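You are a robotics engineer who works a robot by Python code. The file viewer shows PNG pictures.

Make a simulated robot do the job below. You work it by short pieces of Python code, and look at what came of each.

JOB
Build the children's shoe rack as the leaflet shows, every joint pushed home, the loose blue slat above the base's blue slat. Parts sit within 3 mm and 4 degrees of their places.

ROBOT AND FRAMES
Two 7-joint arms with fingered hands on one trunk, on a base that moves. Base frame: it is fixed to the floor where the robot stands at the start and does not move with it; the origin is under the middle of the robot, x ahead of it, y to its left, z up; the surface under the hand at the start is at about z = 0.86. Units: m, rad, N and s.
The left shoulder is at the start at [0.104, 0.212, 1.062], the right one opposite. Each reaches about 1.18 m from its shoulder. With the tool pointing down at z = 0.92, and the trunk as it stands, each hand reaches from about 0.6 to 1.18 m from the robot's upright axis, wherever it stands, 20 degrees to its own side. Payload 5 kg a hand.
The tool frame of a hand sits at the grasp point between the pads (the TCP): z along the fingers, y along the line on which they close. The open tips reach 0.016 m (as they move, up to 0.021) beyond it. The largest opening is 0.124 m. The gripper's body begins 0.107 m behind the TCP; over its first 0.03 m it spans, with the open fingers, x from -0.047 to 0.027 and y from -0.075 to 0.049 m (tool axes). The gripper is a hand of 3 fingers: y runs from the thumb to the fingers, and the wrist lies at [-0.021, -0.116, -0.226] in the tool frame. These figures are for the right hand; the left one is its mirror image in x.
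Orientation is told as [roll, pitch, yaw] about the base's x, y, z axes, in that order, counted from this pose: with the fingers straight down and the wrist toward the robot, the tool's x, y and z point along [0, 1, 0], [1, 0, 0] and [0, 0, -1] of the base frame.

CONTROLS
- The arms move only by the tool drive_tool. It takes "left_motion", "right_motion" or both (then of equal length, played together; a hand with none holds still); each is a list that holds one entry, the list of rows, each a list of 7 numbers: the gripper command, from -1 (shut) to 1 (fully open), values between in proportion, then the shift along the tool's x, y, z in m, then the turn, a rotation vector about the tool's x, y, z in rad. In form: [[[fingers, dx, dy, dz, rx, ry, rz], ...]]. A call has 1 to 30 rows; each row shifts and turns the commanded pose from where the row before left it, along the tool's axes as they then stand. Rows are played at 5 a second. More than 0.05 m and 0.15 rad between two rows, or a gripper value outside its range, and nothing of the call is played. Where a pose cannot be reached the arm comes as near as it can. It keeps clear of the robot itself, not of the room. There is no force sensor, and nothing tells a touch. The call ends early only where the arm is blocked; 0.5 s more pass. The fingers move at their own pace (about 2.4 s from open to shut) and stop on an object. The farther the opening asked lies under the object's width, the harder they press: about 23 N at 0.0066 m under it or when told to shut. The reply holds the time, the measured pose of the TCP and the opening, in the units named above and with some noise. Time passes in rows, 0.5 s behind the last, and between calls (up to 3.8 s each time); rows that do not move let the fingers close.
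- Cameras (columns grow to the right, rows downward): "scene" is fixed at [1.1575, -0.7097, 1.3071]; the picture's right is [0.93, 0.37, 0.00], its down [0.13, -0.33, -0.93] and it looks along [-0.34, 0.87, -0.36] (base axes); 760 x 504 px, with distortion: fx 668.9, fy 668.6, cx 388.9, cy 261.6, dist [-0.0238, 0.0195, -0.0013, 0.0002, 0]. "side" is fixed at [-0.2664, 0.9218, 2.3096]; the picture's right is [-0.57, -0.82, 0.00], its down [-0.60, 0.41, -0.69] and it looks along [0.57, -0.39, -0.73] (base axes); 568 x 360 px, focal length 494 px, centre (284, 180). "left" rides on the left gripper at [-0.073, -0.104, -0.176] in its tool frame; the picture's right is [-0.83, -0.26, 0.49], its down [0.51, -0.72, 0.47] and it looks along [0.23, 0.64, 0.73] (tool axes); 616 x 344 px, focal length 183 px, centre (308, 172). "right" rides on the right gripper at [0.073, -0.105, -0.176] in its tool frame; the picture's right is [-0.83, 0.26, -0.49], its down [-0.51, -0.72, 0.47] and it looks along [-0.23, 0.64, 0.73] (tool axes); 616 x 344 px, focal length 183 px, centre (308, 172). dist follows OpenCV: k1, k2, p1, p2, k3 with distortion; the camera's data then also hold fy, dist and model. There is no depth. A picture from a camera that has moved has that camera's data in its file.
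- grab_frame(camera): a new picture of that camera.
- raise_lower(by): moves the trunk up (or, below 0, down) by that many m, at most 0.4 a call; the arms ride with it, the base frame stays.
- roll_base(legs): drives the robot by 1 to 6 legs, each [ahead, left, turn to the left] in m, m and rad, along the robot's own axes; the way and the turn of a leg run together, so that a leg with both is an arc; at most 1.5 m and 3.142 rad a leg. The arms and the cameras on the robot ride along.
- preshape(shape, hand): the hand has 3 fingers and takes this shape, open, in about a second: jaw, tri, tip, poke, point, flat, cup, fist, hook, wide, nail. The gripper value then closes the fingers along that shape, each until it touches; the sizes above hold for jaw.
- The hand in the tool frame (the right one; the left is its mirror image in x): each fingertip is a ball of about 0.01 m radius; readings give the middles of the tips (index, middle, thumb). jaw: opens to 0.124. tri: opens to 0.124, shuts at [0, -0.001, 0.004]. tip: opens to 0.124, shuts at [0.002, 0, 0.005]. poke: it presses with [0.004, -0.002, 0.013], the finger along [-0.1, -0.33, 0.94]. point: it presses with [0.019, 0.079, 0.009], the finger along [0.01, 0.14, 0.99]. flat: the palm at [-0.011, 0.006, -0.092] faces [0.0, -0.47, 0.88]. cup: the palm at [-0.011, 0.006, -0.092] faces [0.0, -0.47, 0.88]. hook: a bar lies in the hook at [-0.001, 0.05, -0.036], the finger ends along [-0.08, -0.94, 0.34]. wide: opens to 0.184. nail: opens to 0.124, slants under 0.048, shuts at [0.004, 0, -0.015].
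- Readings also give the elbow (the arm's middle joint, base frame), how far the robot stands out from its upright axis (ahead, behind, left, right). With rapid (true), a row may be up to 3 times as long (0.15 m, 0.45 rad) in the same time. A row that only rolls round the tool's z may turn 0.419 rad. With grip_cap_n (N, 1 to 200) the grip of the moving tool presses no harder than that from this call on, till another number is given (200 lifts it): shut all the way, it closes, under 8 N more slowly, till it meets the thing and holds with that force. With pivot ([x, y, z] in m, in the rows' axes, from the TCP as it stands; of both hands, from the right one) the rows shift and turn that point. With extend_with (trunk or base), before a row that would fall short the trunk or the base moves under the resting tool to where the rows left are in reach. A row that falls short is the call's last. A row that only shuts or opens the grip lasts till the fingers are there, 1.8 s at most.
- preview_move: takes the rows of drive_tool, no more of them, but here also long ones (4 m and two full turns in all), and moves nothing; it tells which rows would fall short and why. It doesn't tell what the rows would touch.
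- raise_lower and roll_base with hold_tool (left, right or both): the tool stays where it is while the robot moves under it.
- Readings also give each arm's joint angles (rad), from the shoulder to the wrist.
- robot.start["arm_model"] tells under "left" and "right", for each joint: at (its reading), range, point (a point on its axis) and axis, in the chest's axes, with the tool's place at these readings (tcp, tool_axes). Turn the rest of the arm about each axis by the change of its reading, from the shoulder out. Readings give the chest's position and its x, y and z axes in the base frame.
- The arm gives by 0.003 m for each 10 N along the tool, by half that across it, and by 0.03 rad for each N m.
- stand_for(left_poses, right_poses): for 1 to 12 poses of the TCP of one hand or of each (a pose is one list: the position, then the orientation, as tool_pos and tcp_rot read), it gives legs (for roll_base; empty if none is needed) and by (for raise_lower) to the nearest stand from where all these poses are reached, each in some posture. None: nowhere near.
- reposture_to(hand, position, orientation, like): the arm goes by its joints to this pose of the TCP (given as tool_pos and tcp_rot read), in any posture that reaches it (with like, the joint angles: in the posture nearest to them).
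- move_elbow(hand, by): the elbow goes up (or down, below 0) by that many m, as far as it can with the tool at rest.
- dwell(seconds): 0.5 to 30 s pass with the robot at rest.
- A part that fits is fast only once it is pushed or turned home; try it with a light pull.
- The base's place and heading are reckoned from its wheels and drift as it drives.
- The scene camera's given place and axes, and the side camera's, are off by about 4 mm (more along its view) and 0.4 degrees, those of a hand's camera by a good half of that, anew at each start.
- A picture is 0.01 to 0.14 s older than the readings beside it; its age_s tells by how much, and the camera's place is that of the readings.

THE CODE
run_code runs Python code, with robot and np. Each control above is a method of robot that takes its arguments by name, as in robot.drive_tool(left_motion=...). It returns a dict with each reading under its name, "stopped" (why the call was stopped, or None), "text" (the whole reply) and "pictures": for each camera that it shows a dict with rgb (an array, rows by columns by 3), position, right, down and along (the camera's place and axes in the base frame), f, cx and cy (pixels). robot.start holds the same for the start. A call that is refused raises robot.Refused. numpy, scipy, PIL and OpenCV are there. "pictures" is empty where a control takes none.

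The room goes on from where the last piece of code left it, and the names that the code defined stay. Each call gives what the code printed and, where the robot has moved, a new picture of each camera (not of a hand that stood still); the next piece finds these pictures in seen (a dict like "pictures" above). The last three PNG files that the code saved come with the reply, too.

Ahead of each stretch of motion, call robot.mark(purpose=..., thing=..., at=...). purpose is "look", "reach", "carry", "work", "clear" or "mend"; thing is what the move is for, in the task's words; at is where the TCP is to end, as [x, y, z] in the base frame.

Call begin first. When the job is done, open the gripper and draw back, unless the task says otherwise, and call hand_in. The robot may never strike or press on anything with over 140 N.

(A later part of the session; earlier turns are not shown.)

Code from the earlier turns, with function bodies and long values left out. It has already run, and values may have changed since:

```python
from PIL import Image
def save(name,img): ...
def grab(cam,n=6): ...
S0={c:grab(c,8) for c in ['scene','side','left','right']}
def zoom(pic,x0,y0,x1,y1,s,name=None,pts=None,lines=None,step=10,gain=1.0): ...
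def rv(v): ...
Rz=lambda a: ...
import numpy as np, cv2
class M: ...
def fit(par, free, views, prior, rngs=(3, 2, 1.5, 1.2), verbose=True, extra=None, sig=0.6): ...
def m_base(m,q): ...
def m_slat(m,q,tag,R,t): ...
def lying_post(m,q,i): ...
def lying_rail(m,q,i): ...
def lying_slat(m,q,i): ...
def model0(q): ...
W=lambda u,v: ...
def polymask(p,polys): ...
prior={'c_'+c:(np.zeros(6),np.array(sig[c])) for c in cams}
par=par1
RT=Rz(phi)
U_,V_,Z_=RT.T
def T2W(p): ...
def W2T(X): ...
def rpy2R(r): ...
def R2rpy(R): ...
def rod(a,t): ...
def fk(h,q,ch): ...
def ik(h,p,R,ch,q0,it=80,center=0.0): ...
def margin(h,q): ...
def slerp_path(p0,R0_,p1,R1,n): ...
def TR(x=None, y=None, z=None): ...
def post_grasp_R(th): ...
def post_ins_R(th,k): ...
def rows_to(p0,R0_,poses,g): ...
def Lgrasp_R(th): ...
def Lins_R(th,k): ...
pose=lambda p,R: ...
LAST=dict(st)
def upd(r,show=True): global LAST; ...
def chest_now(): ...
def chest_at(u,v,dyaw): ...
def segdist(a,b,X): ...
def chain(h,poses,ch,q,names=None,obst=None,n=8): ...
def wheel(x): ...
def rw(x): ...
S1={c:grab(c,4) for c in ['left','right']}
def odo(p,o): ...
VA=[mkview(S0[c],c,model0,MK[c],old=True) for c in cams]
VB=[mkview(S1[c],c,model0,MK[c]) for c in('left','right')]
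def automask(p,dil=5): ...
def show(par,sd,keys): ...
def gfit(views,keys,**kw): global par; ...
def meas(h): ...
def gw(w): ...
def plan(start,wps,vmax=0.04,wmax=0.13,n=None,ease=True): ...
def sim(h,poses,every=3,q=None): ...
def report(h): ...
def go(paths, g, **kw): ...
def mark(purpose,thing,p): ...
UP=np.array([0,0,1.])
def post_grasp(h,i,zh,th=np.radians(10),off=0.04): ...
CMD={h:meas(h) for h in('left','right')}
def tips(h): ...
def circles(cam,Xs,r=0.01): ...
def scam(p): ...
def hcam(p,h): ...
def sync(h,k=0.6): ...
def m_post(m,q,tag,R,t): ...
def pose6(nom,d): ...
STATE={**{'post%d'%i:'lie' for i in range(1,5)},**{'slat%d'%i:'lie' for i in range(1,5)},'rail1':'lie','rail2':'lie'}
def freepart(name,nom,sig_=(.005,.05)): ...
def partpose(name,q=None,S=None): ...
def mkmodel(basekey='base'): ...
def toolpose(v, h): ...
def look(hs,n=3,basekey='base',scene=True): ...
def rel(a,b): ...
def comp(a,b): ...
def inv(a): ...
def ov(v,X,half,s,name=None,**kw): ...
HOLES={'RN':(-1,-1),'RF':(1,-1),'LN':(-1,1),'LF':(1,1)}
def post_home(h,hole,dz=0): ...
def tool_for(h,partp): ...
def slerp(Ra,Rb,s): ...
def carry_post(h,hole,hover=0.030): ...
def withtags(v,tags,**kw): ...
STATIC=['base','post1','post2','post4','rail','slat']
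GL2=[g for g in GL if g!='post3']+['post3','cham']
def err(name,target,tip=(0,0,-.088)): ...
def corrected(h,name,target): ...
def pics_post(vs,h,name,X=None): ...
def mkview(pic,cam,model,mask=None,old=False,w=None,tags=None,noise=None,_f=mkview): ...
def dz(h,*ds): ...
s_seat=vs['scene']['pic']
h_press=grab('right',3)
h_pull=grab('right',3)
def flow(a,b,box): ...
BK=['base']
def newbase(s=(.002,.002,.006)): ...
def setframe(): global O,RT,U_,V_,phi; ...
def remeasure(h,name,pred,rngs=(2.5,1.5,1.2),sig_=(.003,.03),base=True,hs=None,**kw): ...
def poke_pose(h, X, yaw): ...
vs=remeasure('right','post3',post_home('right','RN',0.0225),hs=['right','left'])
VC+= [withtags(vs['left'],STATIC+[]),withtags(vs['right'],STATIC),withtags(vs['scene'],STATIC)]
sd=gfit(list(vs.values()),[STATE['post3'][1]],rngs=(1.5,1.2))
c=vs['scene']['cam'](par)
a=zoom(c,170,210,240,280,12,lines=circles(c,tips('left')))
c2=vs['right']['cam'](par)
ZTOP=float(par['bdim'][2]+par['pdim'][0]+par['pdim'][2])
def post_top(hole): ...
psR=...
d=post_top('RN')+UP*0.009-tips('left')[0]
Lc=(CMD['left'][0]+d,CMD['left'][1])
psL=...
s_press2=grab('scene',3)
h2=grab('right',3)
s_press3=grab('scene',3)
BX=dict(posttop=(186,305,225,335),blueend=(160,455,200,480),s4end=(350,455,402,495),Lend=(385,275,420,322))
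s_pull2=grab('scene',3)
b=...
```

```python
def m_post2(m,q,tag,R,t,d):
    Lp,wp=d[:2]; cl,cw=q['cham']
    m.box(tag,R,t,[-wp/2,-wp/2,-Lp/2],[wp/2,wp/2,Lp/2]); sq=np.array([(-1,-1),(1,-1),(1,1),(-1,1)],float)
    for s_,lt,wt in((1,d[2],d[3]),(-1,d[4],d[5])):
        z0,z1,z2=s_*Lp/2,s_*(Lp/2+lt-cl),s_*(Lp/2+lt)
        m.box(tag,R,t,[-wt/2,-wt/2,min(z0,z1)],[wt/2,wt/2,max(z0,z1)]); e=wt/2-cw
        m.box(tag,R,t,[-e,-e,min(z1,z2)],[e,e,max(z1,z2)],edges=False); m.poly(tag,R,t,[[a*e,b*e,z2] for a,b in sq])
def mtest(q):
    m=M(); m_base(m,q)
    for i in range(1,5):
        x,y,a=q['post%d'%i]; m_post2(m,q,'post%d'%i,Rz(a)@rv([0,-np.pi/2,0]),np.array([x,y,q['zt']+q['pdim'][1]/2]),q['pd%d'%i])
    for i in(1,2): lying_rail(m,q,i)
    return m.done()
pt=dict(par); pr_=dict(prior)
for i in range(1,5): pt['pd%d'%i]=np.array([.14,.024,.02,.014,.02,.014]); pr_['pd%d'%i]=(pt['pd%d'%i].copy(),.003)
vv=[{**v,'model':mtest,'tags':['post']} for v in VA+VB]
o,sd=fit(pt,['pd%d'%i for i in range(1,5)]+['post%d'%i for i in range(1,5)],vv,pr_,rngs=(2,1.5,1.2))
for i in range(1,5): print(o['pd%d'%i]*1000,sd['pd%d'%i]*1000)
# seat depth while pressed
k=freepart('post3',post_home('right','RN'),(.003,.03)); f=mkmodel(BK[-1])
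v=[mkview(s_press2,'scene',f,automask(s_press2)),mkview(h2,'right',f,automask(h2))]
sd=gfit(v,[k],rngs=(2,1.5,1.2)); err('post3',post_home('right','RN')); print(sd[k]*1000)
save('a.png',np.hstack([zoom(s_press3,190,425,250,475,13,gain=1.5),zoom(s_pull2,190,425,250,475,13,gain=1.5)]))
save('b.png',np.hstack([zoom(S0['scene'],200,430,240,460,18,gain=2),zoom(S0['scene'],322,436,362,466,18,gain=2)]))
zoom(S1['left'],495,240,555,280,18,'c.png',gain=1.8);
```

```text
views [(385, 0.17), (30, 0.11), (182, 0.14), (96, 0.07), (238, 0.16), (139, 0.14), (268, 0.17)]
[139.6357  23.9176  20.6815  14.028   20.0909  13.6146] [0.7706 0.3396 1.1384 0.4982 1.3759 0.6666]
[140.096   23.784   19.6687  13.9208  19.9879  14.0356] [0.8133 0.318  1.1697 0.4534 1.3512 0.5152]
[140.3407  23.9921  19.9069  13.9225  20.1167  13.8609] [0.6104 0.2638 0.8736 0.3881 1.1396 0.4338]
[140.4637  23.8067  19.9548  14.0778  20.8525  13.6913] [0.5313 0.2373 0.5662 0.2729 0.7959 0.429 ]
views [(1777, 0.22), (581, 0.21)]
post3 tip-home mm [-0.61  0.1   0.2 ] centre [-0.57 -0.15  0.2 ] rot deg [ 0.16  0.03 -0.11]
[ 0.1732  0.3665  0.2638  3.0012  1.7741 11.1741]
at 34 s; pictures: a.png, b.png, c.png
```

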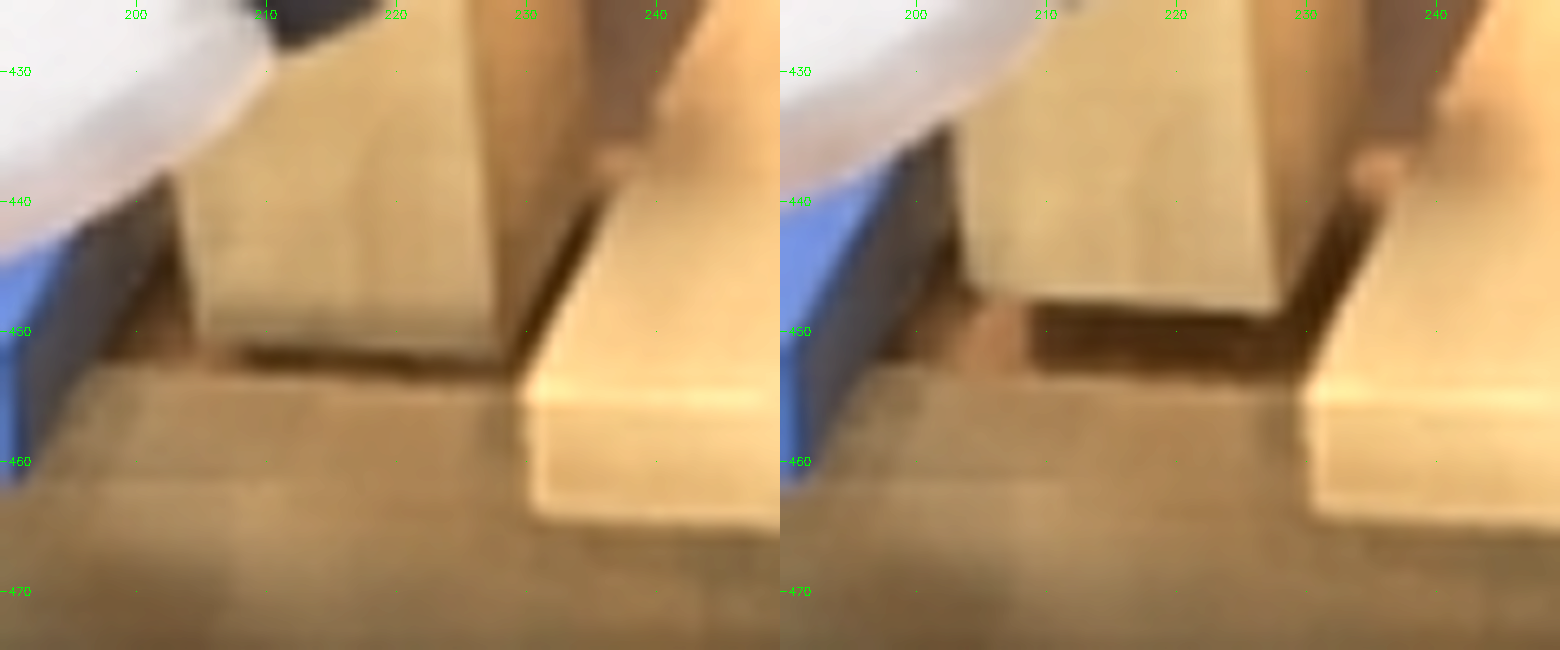

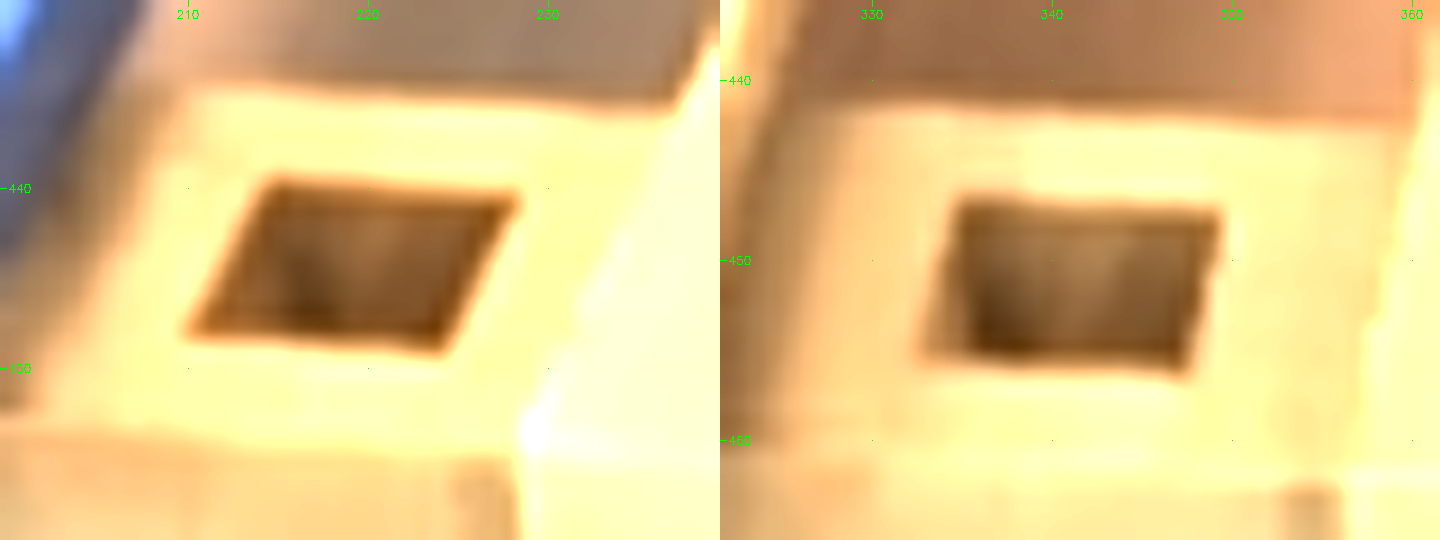

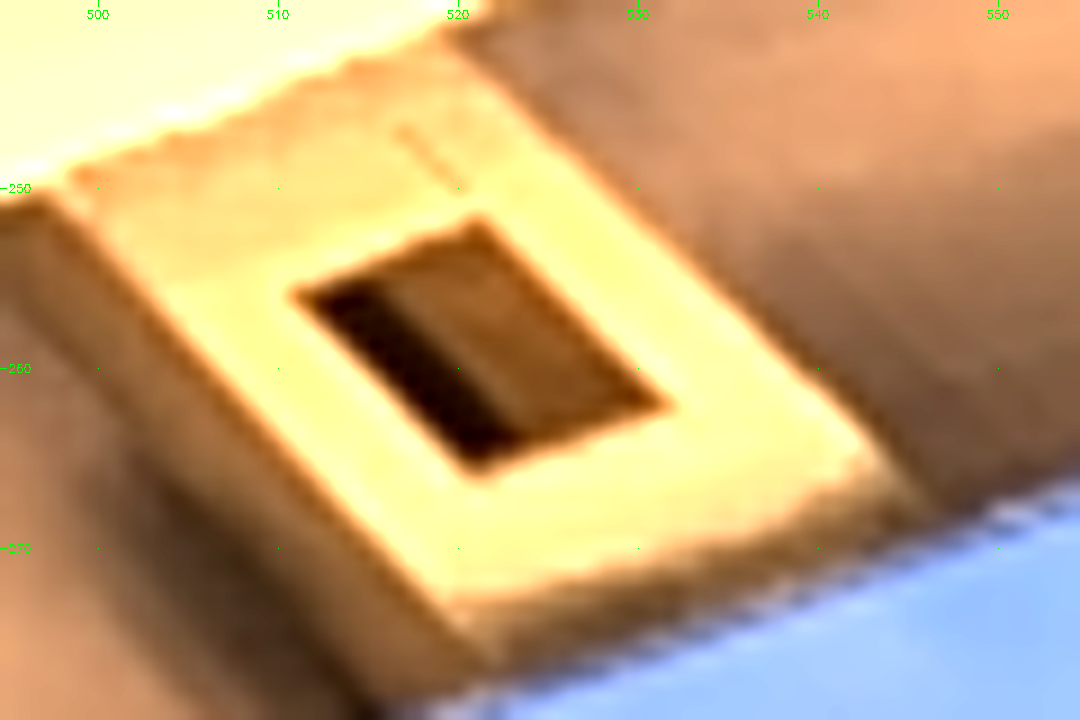

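```python
mark('mend','post that the pull freed',post_top('RN')+UP*0.06)
r=upd(robot.move_elbow(hand='left',by=0.1),False); report('left')
r=go({'left':dz('left',.008,.016,.022,.025,.025),'right':dz('right',.005,.011,.018,.024,.028)},{'left':1.0,'right':-1}); print(LAST['left_fingertips'],LAST['right_fingertips'])
vs=remeasure('right','post3',post_home('right','RN',0.032),hs=['right','left'],rngs=(3,2,1.5,1.2)); err('post3',post_home('right','RN'))
pics_post(vs,'right','post3')
```

```text
left t 35.2 tcp(T) [ -57.6 -183.4  230.8] meas-cmd mm [ 1.  -1.3 -2.2] mrad [-2.3 -0.6 -1.9] w 0.0001 elb [-0.11  0.4   0.24] q [ 1.75  0.32 -1.19  2.09  0.83 -1.18  0.83]
["left joints allow a turn about the tool's z of: [3.665, -2.094]", "right joints allow a turn about the tool's z of: [2.967, -3.491]"]
left t 36.5 tcp(T) [ -57.4 -182.9  257.6] meas-cmd mm [ 1.2 -0.9 -0.4] mrad [-2.3 -0.6 -3.9] w 0.0001 elb [-0.11  0.4   0.26] q [ 1.78  0.31 -1.16  2.09  0.87 -1.2   0.82]
right t 36.5 tcp(T) [ -61.3 -197.2  167.2] meas-cmd mm [ 0.1  1.8 -0.2] mrad [-1.7  1.2 -2. ] w 0.0138 elb [-0.6  -0.59  0.21] q [ 0.13  1.23  0.14  2.14  2.41 -0.42  0.2 ]
[[-0.005, 0.0009, 0.0042], [0.0123, -0.0045, -0.0567], [-0.0091, -0.0049, -0.0497]] [[0.0092, 0.0148, 0.0054], [-0.0158, 0.0162, 0.0048], [0.0003, -0.0211, 0.0031]]
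views [(528, 0.2), (369, 0.16), (1831, 0.22)]
  moved vs pred [ -0.4   0.4  -1.1   5.7 -15.2 -13.6] sd [0.1 0.3 0.2 2.5 1.4 9.5]
  base moved [-0.1  0.  -0.1] total [0.7 0.3 3.7]
  hold [-34.3   0.4  13.6] noise [-0.2  0.6 -0.1 -0.7  1.1 -1.2]
post3 tip-home mm [ 1.07  0.84 30.86] centre [-0.27  0.36 30.85] rot deg [ 0.32 -0.87 -0.77]
at 37 s; pictures: scene, right, left, side, a.png
```

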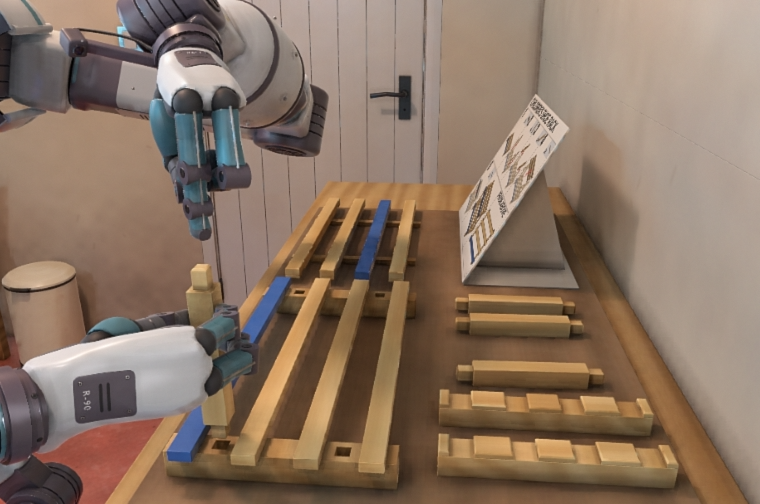

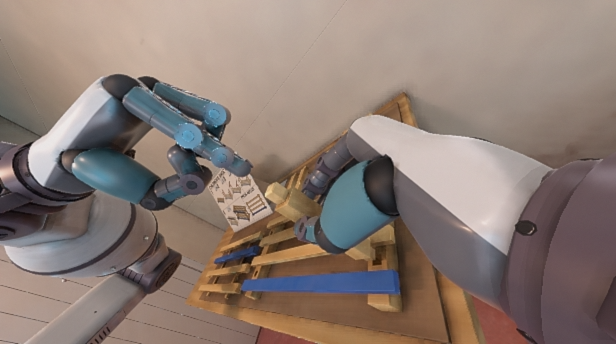

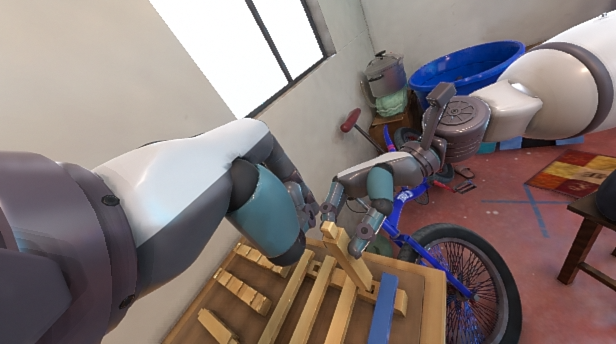

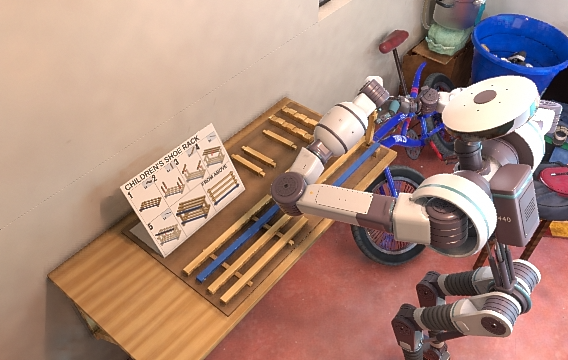

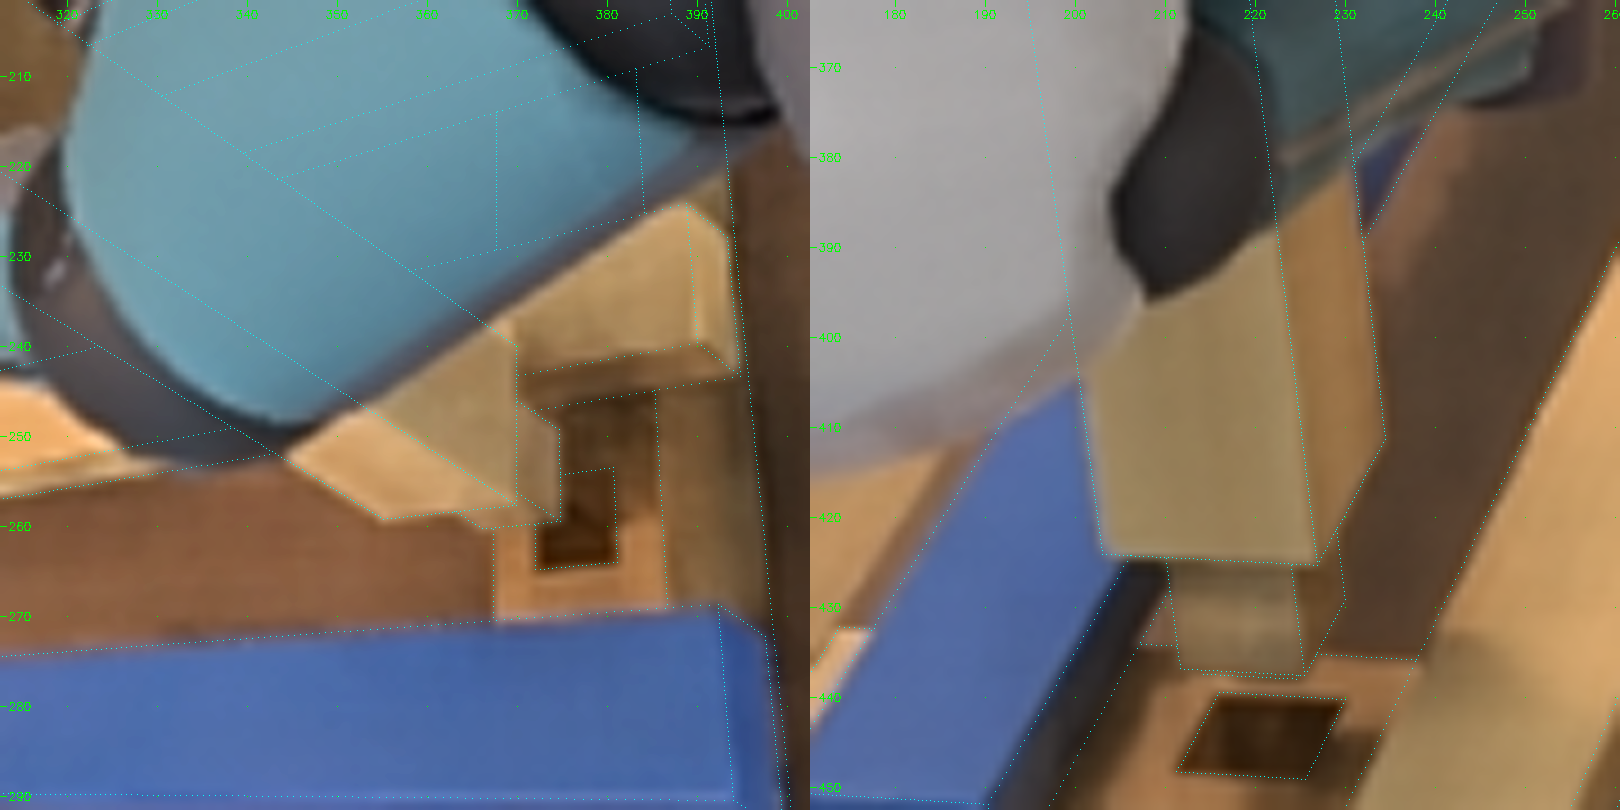

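```python
mark('work','post',tool_for('right',post_home('right','RN'))[0])
def tgt(z,du=-0.0003): 
    p,R=post_home('right','RN',z); return corrected('right','post3',(p+U_*du,R))
A23,A5,A15,A0=tgt(.023),tgt(.005),tgt(.0015),tgt(-.0003)
ps=plan(CMD['right'],[A23,A5],vmax=0.005,ease=False)
r=go({'right':ps},{'right':-1}); print(LAST['right_fingertips'])
vs=remeasure('right','post3',post_home('right','RN',0.005),hs=['right','left']); err('post3',post_home('right','RN')); sA=vs['scene']['pic']
r=go({'right':[A15]},{'right':-1}); print(LAST['right_fingertips'])
vs=remeasure('right','post3',post_home('right','RN',0.0015),hs=['right','left']); err('post3',post_home('right','RN')); sB=vs['scene']['pic']
BX['hand']=(60,385,190,440)
for nm,b in BX.items(): print(nm,flow(sA,sB,b))
```

```text
["right joints allow a turn about the tool's z of: [2.967, -3.316]"]
right t 38.0 tcp(T) [ -61.  -197.5  143.4] meas-cmd mm [-0.4  1.6  1.8] mrad [ 2.5  3.1 -3.4] w 0.0138 elb [-0.6  -0.59  0.19] q [ 0.16  1.21  0.08  2.11  2.42 -0.45  0.17]
[[0.0092, 0.0148, 0.0054], [-0.0158, 0.0162, 0.0048], [0.0003, -0.0211, 0.0031]]
views [(572, 0.21), (364, 0.17), (1783, 0.23)]
  moved vs pred [-0.4 -0.4  2.9  9.  -1.6 -3.6] sd [ 0.2  0.3  0.3  3.8  2.  10.7]
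  base moved [-0.   0.  -0.1] total [0.7 0.4 3.6]
  hold [-34.9   0.8  12.5] noise [-1.2  0.2 -0.2 -0.8 -0.8 -0.6]
post3 tip-home mm [-0.25  0.33  7.95] centre [-0.39 -0.47  7.95] rot deg [ 0.52 -0.09 -0.2 ]
["right joints allow a turn about the tool's z of: [2.967, -3.316]"]
right t 38.5 tcp(T) [ -61.7 -197.3  139.5] meas-cmd mm [-1.1  1.9  1.4] mrad [ 0.5  3.1 -1.3] w 0.0138 elb [-0.59 -0.59  0.19] q [ 0.17  1.2   0.07  2.1   2.42 -0.45  0.16]
[[0.0092, 0.0148, 0.0054], [-0.0158, 0.0162, 0.0048], [0.0003, -0.0211, 0.0031]]
views [(557, 0.21), (370, 0.18), (1761, 0.23)]
  moved vs pred [-0.6 -0.5  2.9  7.9 -2.1 -2.9] sd [ 0.2  0.3  0.2  3.2  1.7 10.1]
  base moved [-0.   0.  -0.3] total [0.6 0.4 3.3]
  hold [-34.8   0.4  11.8] noise [-1.6 -0.4  0.8 -0.9  0.3 -0.5]
post3 tip-home mm [-0.32  0.19  4.38] centre [-0.52 -0.5   4.37] rot deg [ 0.45 -0.12 -0.15]
posttop (0.35, 4.56, 0.978)
blueend (0.05, 0.03, 1.0)
s4end (-0.02, 0.01, 1.0)
Lend (-0.0, -0.01, 1.0)
hand (0.74, 5.33, 0.999)
at 39 s; pictures: scene, right, side
```

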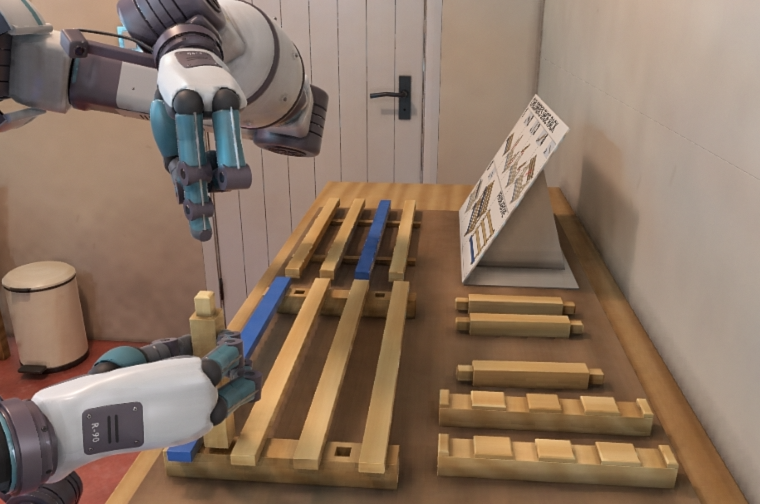

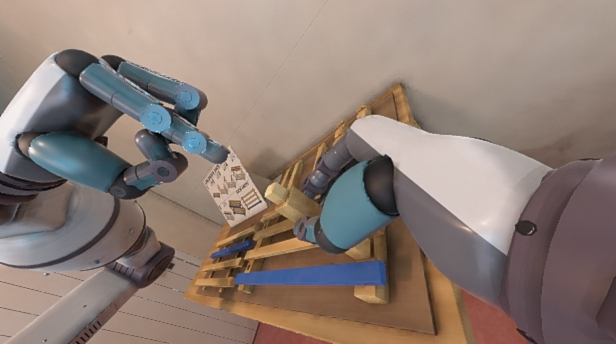

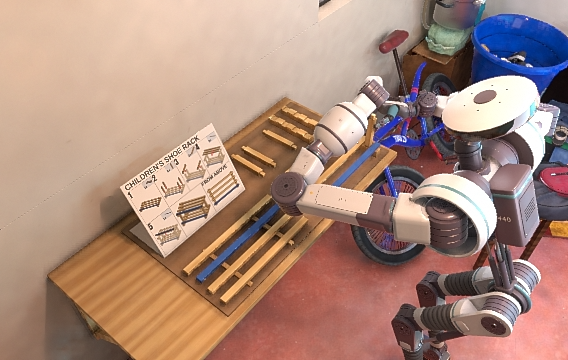

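```python
k=STATE['post3'][1]
sd=gfit(list(vs.values()),[k,BK[-1]],rngs=(3,2.5,2,1.5,1.2,1.2)); setframe(); err('post3',post_home('right','RN'))
hB=vs['right']['pic']
for nm,p in dict(press1=h_press,pull1=h_pull,press2=h2,free0=VC[1]['pic'],free1=VC[3]['pic']).items(): print(nm,'post in hand px',flow(p,hB,(262,178,300,222)),'thumb',flow(p,hB,(293,215,330,250)))
save('a.png',np.hstack([zoom(p,155,285,270,490,4.4) for p in(s_press3,sA,sB)]))
save('b.png',np.hstack([ov(vs['right'],partpose('post3')[0]-UP*.02,(70,60),6.66666,gain=1.2)[:800],ov(vs['scene'],partpose('post3')[0],(60,100),4)]))
```

```text
views [(558, 0.21), (371, 0.17), (1767, 0.23)]
post3 tip-home mm [-0.22 -0.04  4.87] centre [-0.48 -0.53  4.87] rot deg [ 0.32 -0.17 -0.17]
press1 post in hand px (0.96, -0.18, 0.725) thumb (1.33, -0.59, 0.974)
pull1 post in hand px (-1.16, -0.12, 0.672) thumb (0.59, 0.24, 0.947)
press2 post in hand px (-0.75, -1.41, 0.785) thumb (-0.54, -0.27, 0.962)
free0 post in hand px (4.77, 1.93, 0.615) thumb (-0.08, -2.82, 0.678)
free1 post in hand px (-0.9, -0.83, 0.539) thumb (-0.76, -1.8, 0.652)
at 39 s; pictures: a.png, b.png
```

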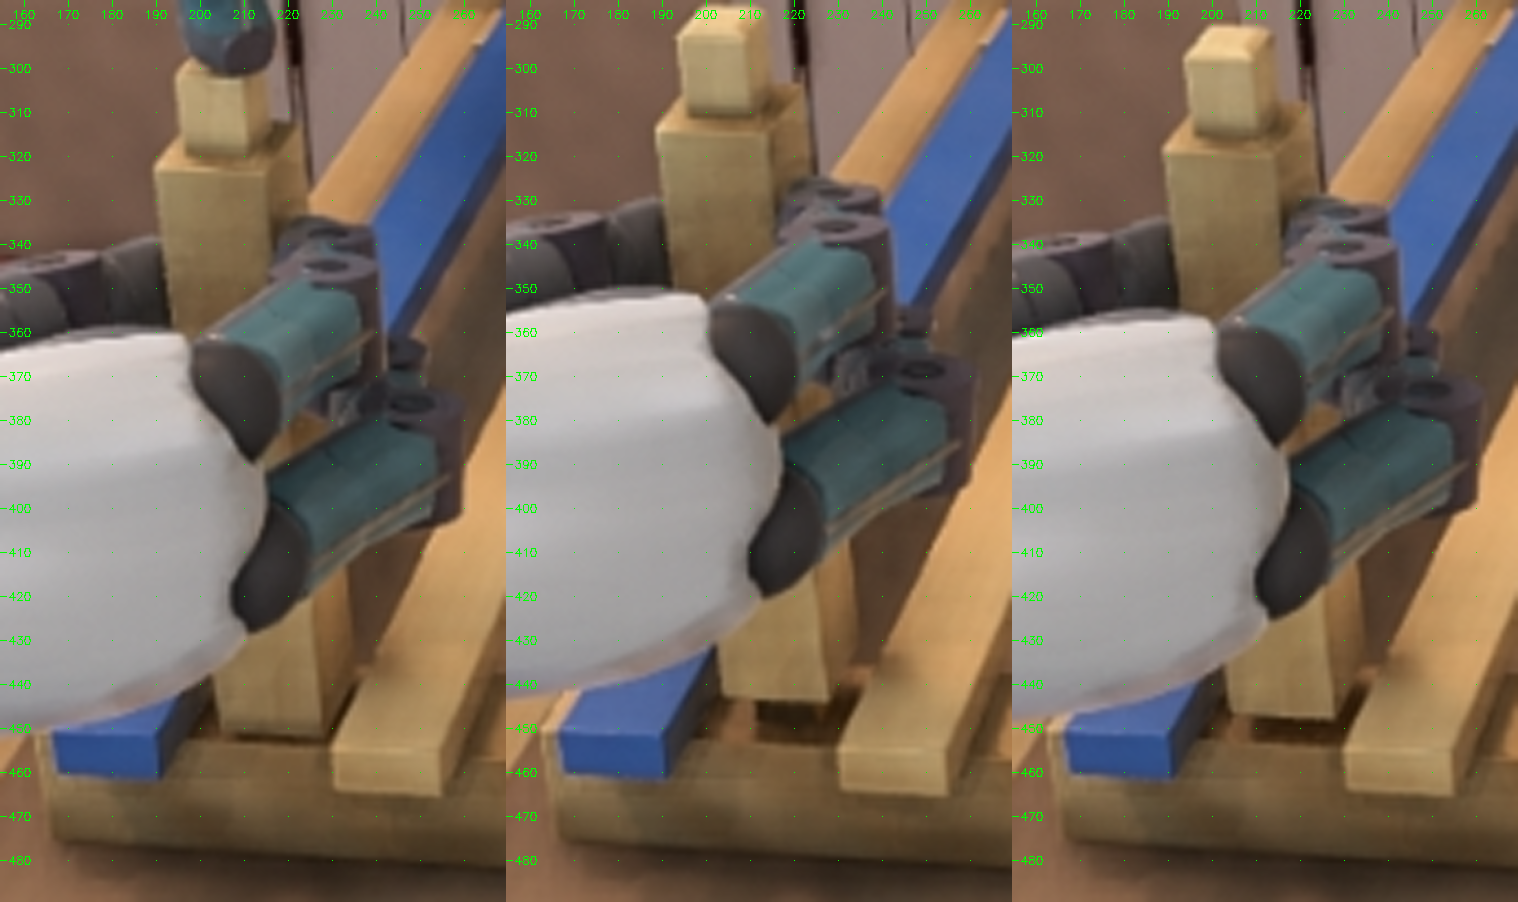

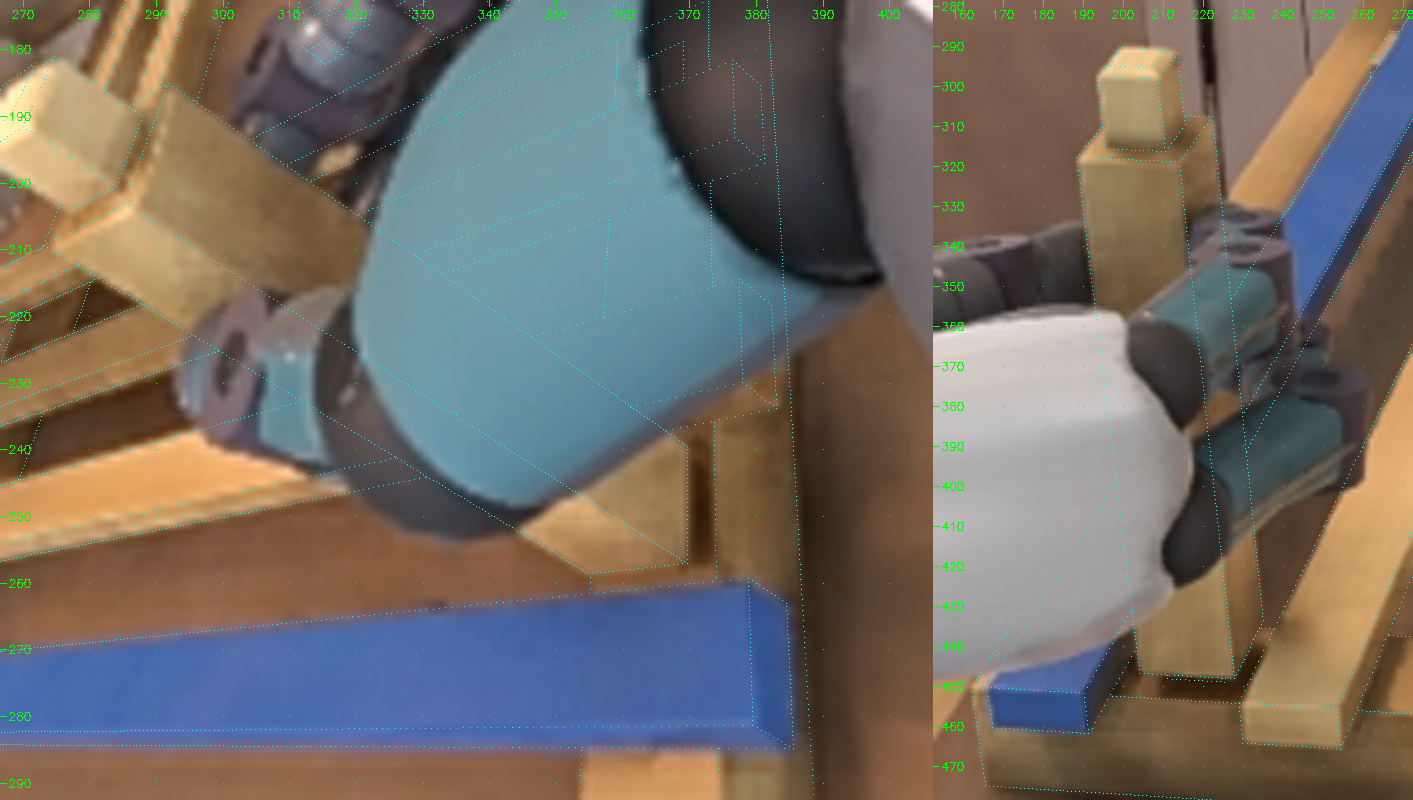

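```python
seq=[robot.grab_frame(camera='scene')['pictures']['scene'] for i in range(3)]
for p in seq: print(p['age_s'],[flow(sB,p,BX[n]) for n in('posttop','hand')])
p=robot.grab_frame(camera='right')['pictures']['right']; print(W2T(p['position'])*1000,W2T(hB['position'])*1000)
import glob
fs=sorted(glob.glob('pics/*_scene.png'))[-16:]
ref={'rgb':np.array(Image.open(fs[-1]).convert('RGB'))}
for f in fs: print(f,flow(ref,{'rgb':np.array(Image.open(f).convert('RGB'))},BX['hand']))
```

```text
0.13 [(0.01, 0.01, 1.0), (-0.0, -0.0, 1.0)]
0.13 [(0.0, 0.01, 1.0), (-0.0, -0.0, 1.0)]
0.13 [(-0.01, -0.02, 1.0), (-0.0, 0.0, 1.0)]
[-167.5659 -355.7468  244.9187] [-167.5659 -355.7468  244.9187]
pics/159_scene.png (-2.63, -0.29, 0.999)
pics/160_scene.png (-2.62, -0.29, 0.999)
pics/169_scene.png (-8.22, -32.19, 0.995)
pics/170_scene.png (-8.2, -32.16, 0.995)
pics/171_scene.png (-8.2, -32.17, 0.995)
pics/172_scene.png (-8.2, -32.18, 0.995)
pics/180_scene.png (-0.76, -5.35, 0.999)
pics/181_scene.png (-0.75, -5.35, 0.999)
pics/182_scene.png (-0.74, -5.36, 0.999)
pics/190_scene.png (0.0, -0.0, 1.0)
pics/191_scene.png (0.0, -0.0, 1.0)
pics/192_scene.png (0.0, -0.0, 1.0)
pics/193_scene.png (0.0, -0.01, 1.0)
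pics/194_scene.png (-0.0, -0.01, 1.0)
pics/195_scene.png (-0.0, -0.01, 1.0)
pics/196_scene.png (0.0, 0.0, 1.0)
at 39 s; pictures: none, as the robot has not moved
```

```python
mark('work','post',post_top('RN')+UP*0.012)
r=go({'right':dz('right',-.002,-.0035,-.0045,-.0045,-.0045,-.0045),'left':[(Lc[0]+UP*z,Lc[1]) for z in(.045,.03,.018,.009,.004,.004)]},{'left':1.0,'right':-1}); print(LAST['right_fingertips'],W2T(tips('left')[0]))
sC=grab('scene',3)
for nm,b in BX.items(): print(nm,flow(sB,sC,b),flow(s_press3,sC,b))
r=go({'left':[(Lc[0]+UP*z,Lc[1]) for z in(-.001,-.006,-.011,-.016,-.02,-.023,-.023,-.023)]},{'left':1.0}); print(LAST['left_fingertips'],W2T(tips('left')[0]))
sD=grab('scene',3)
for nm,b in BX.items(): print(nm,flow(sC,sD,b))
save('a.png',np.hstack([zoom(p,155,255,270,490,4.4) for p in(sB,sC,sD)]))
```

```text
["left joints allow a turn about the tool's z of: [3.665, -2.094]", "right joints allow a turn about the tool's z of: [2.967, -3.316]"]
right t 39.9 tcp(T) [ -61.1 -197.8  135.8] meas-cmd mm [-0.6  1.4  2.2] mrad [ 2.5  2.1 -1.4] w 0.0138 elb [-0.6  -0.58  0.19] q [ 0.17  1.19  0.06  2.1   2.41 -0.45  0.16]
left t 39.9 tcp(T) [ -57.3 -183.8  205. ] meas-cmd mm [ 1.1 -1.7 -2. ] mrad [-2.3 -0.6 -3.9] w 0.0001 elb [-0.12  0.4   0.22] q [ 1.72  0.33 -1.21  2.1   0.78 -1.15  0.83]
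[[0.0092, 0.0148, 0.0054], [-0.0158, 0.0162, 0.0048], [0.0014, -0.021, 0.0037]] [-0.0603 -0.1888  0.2019]
posttop (0.94, 4.33, 0.948) (0.36, 0.27, 0.981)
blueend (0.0, 0.09, 0.999) (0.19, 0.02, 0.997)
s4end (0.03, 0.06, 0.999) (0.01, -0.03, 0.999)
Lend (-0.06, -0.13, 0.983) (0.27, -0.09, 0.975)
hand (1.68, 6.08, 0.999) (4.27, 1.71, 0.999)
["left joints allow a turn about the tool's z of: [3.665, -2.094]"]
left t 42.0 tcp(T) [ -60.3 -182.2  198.9] meas-cmd mm [-1.9 -0.1 18.9] mrad [-27.4 -15.5  -5.3] w 0.0001 elb [-0.12  0.41  0.22] q [ 1.7   0.35 -1.22  2.11  0.75 -1.11  0.83]
[[-0.004, 0.0019, 0.0039], [0.0123, -0.0045, -0.0567], [-0.0092, -0.0045, -0.0499]] [-0.0619 -0.1873  0.1964]
posttop (-0.24, 0.18, 0.997)
blueend (-0.83, 0.29, 0.994)
s4end (-0.5, 0.3, 0.996)
Lend (-0.43, 0.07, 0.997)
hand (-2.15, -0.51, 0.999)
at 42 s; pictures: scene, right, left, side, a.png
```

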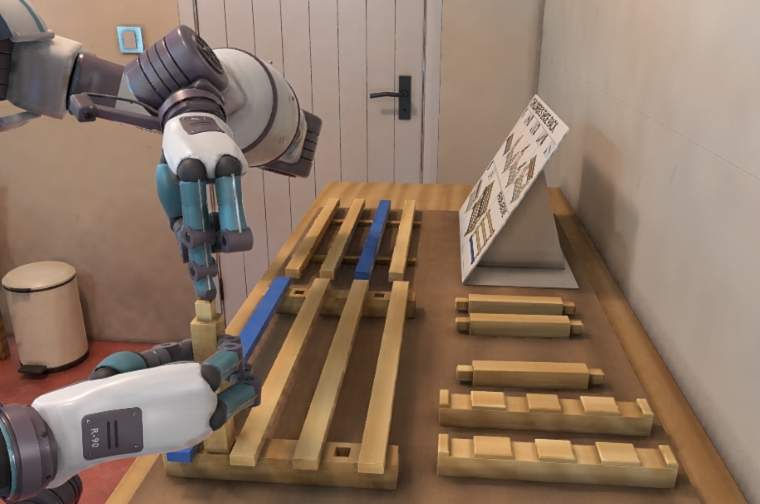

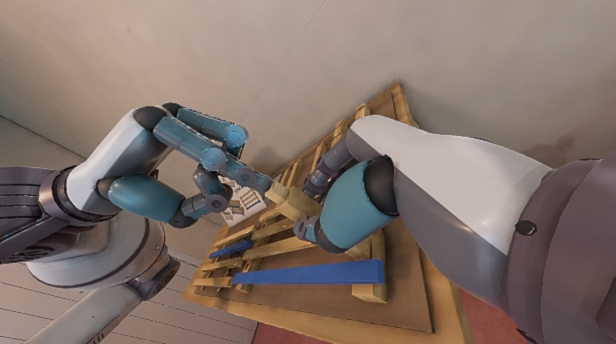

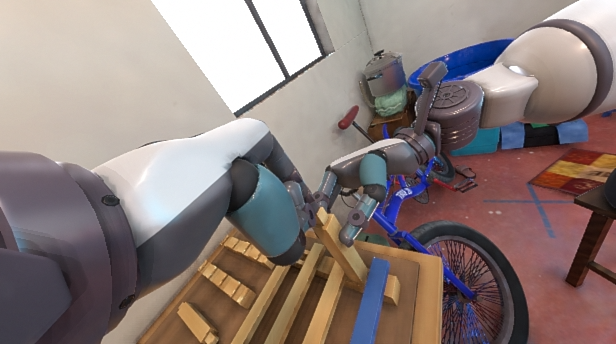

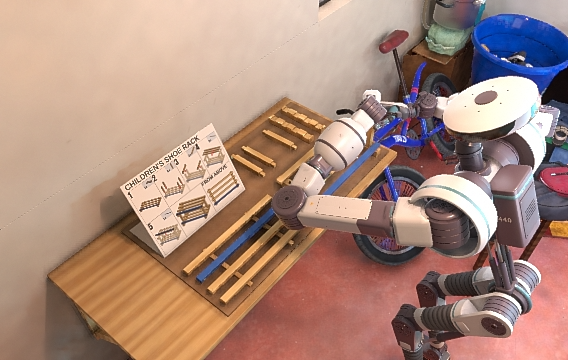

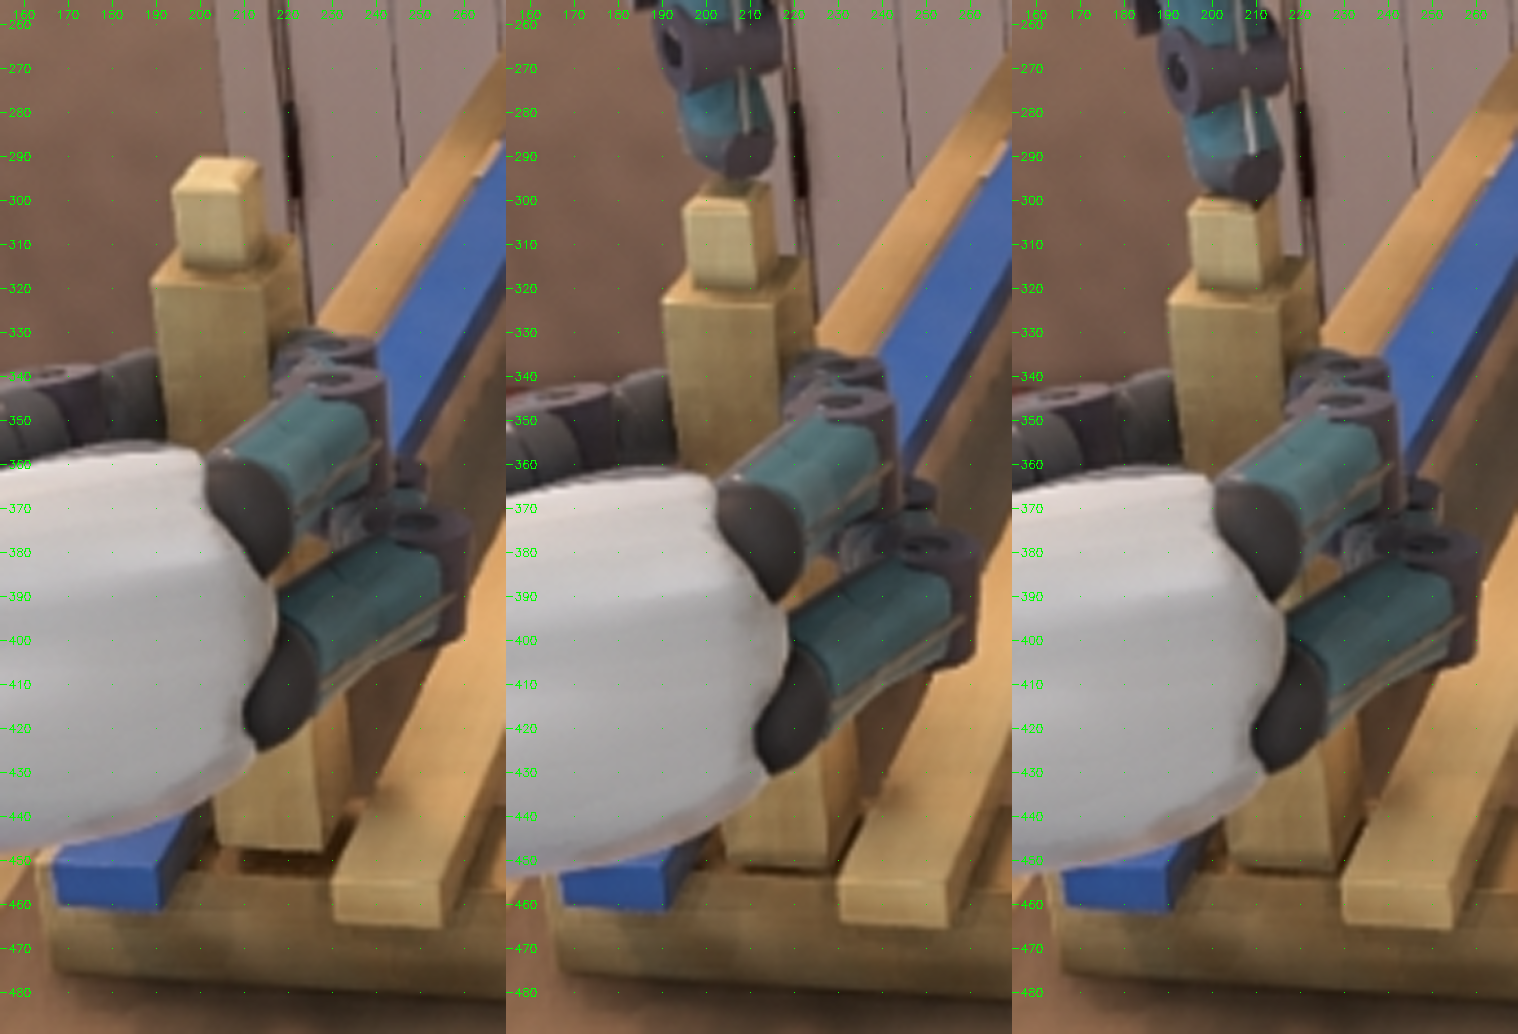

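```python
r=go({'left':[(Lc[0]+UP*z,Lc[1]) for z in(-.015,-.004,.012,.025,.03)],'right':dz('right',0,0,0,.001,.002)},{'left':1.0,'right':-1}); print(LAST['right_fingertips'])
BX['posttop']=(186,310,222,335); BX['rail']=(160,462,300,490)
sE=grab('scene',3)
for nm,b in BX.items(): print(nm,flow(sC,sE,b))
r=go({'right':dz('right',.0012)},{'right':-1}); print(LAST['right_fingertips'])
sF=grab('scene',3)
for nm,b in BX.items(): print(nm,flow(sE,sF,b))
save('a.png',np.hstack([zoom(p,155,285,270,490,4.4) for p in(sC,sE,sF)]))
```

```text
["left joints allow a turn about the tool's z of: [3.665, -2.094]", "right joints allow a turn about the tool's z of: [2.967, -3.316]"]
left t 43.4 tcp(T) [ -56.3 -184.   230.5] meas-cmd mm [ 2.1 -1.9 -2.5] mrad [-0.5 -2.8 -1.9] w 0.0001 elb [-0.11  0.4   0.24] q [ 1.75  0.32 -1.19  2.09  0.83 -1.18  0.83]
right t 43.4 tcp(T) [ -60.8 -197.1  137.3] meas-cmd mm [-0.3  2.2  1.7] mrad [ 2.5  3.1 -3.4] w 0.0138 elb [-0.59 -0.58  0.19] q [ 0.17  1.2   0.07  2.1   2.41 -0.45  0.16]
[[0.0094, 0.014, 0.0049], [-0.0158, 0.0162, 0.0048], [0.0012, -0.0201, 0.0029]]
posttop (0.22, -1.44, 0.984)
blueend (-0.87, 0.14, 0.996)
s4end (-0.57, 0.12, 0.995)
Lend (-0.37, 0.12, 0.992)
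hand (-0.43, -1.88, 0.999)
rail (-0.6, 0.13, 0.998)
["right joints allow a turn about the tool's z of: [2.967, -3.316]"]
right t 43.9 tcp(T) [ -60.2 -198.4  137.1] meas-cmd mm [0.3 0.8 0.3] mrad [ 2.5  3.1 -3.4] w 0.0138 elb [-0.59 -0.58  0.19] q [ 0.17  1.2   0.07  2.1   2.41 -0.45  0.16]
[[0.0094, 0.014, 0.0049], [-0.0158, 0.0162, 0.0048], [0.0012, -0.0201, 0.0029]]
posttop (-0.25, -1.13, 0.991)
blueend (0.04, -0.02, 1.0)
s4end (-0.0, -0.02, 1.0)
Lend (-0.01, -0.02, 1.0)
hand (-0.23, -1.4, 0.999)
rail (-0.0, -0.01, 1.0)
at 44 s; pictures: scene, right, left, side, a.png
```

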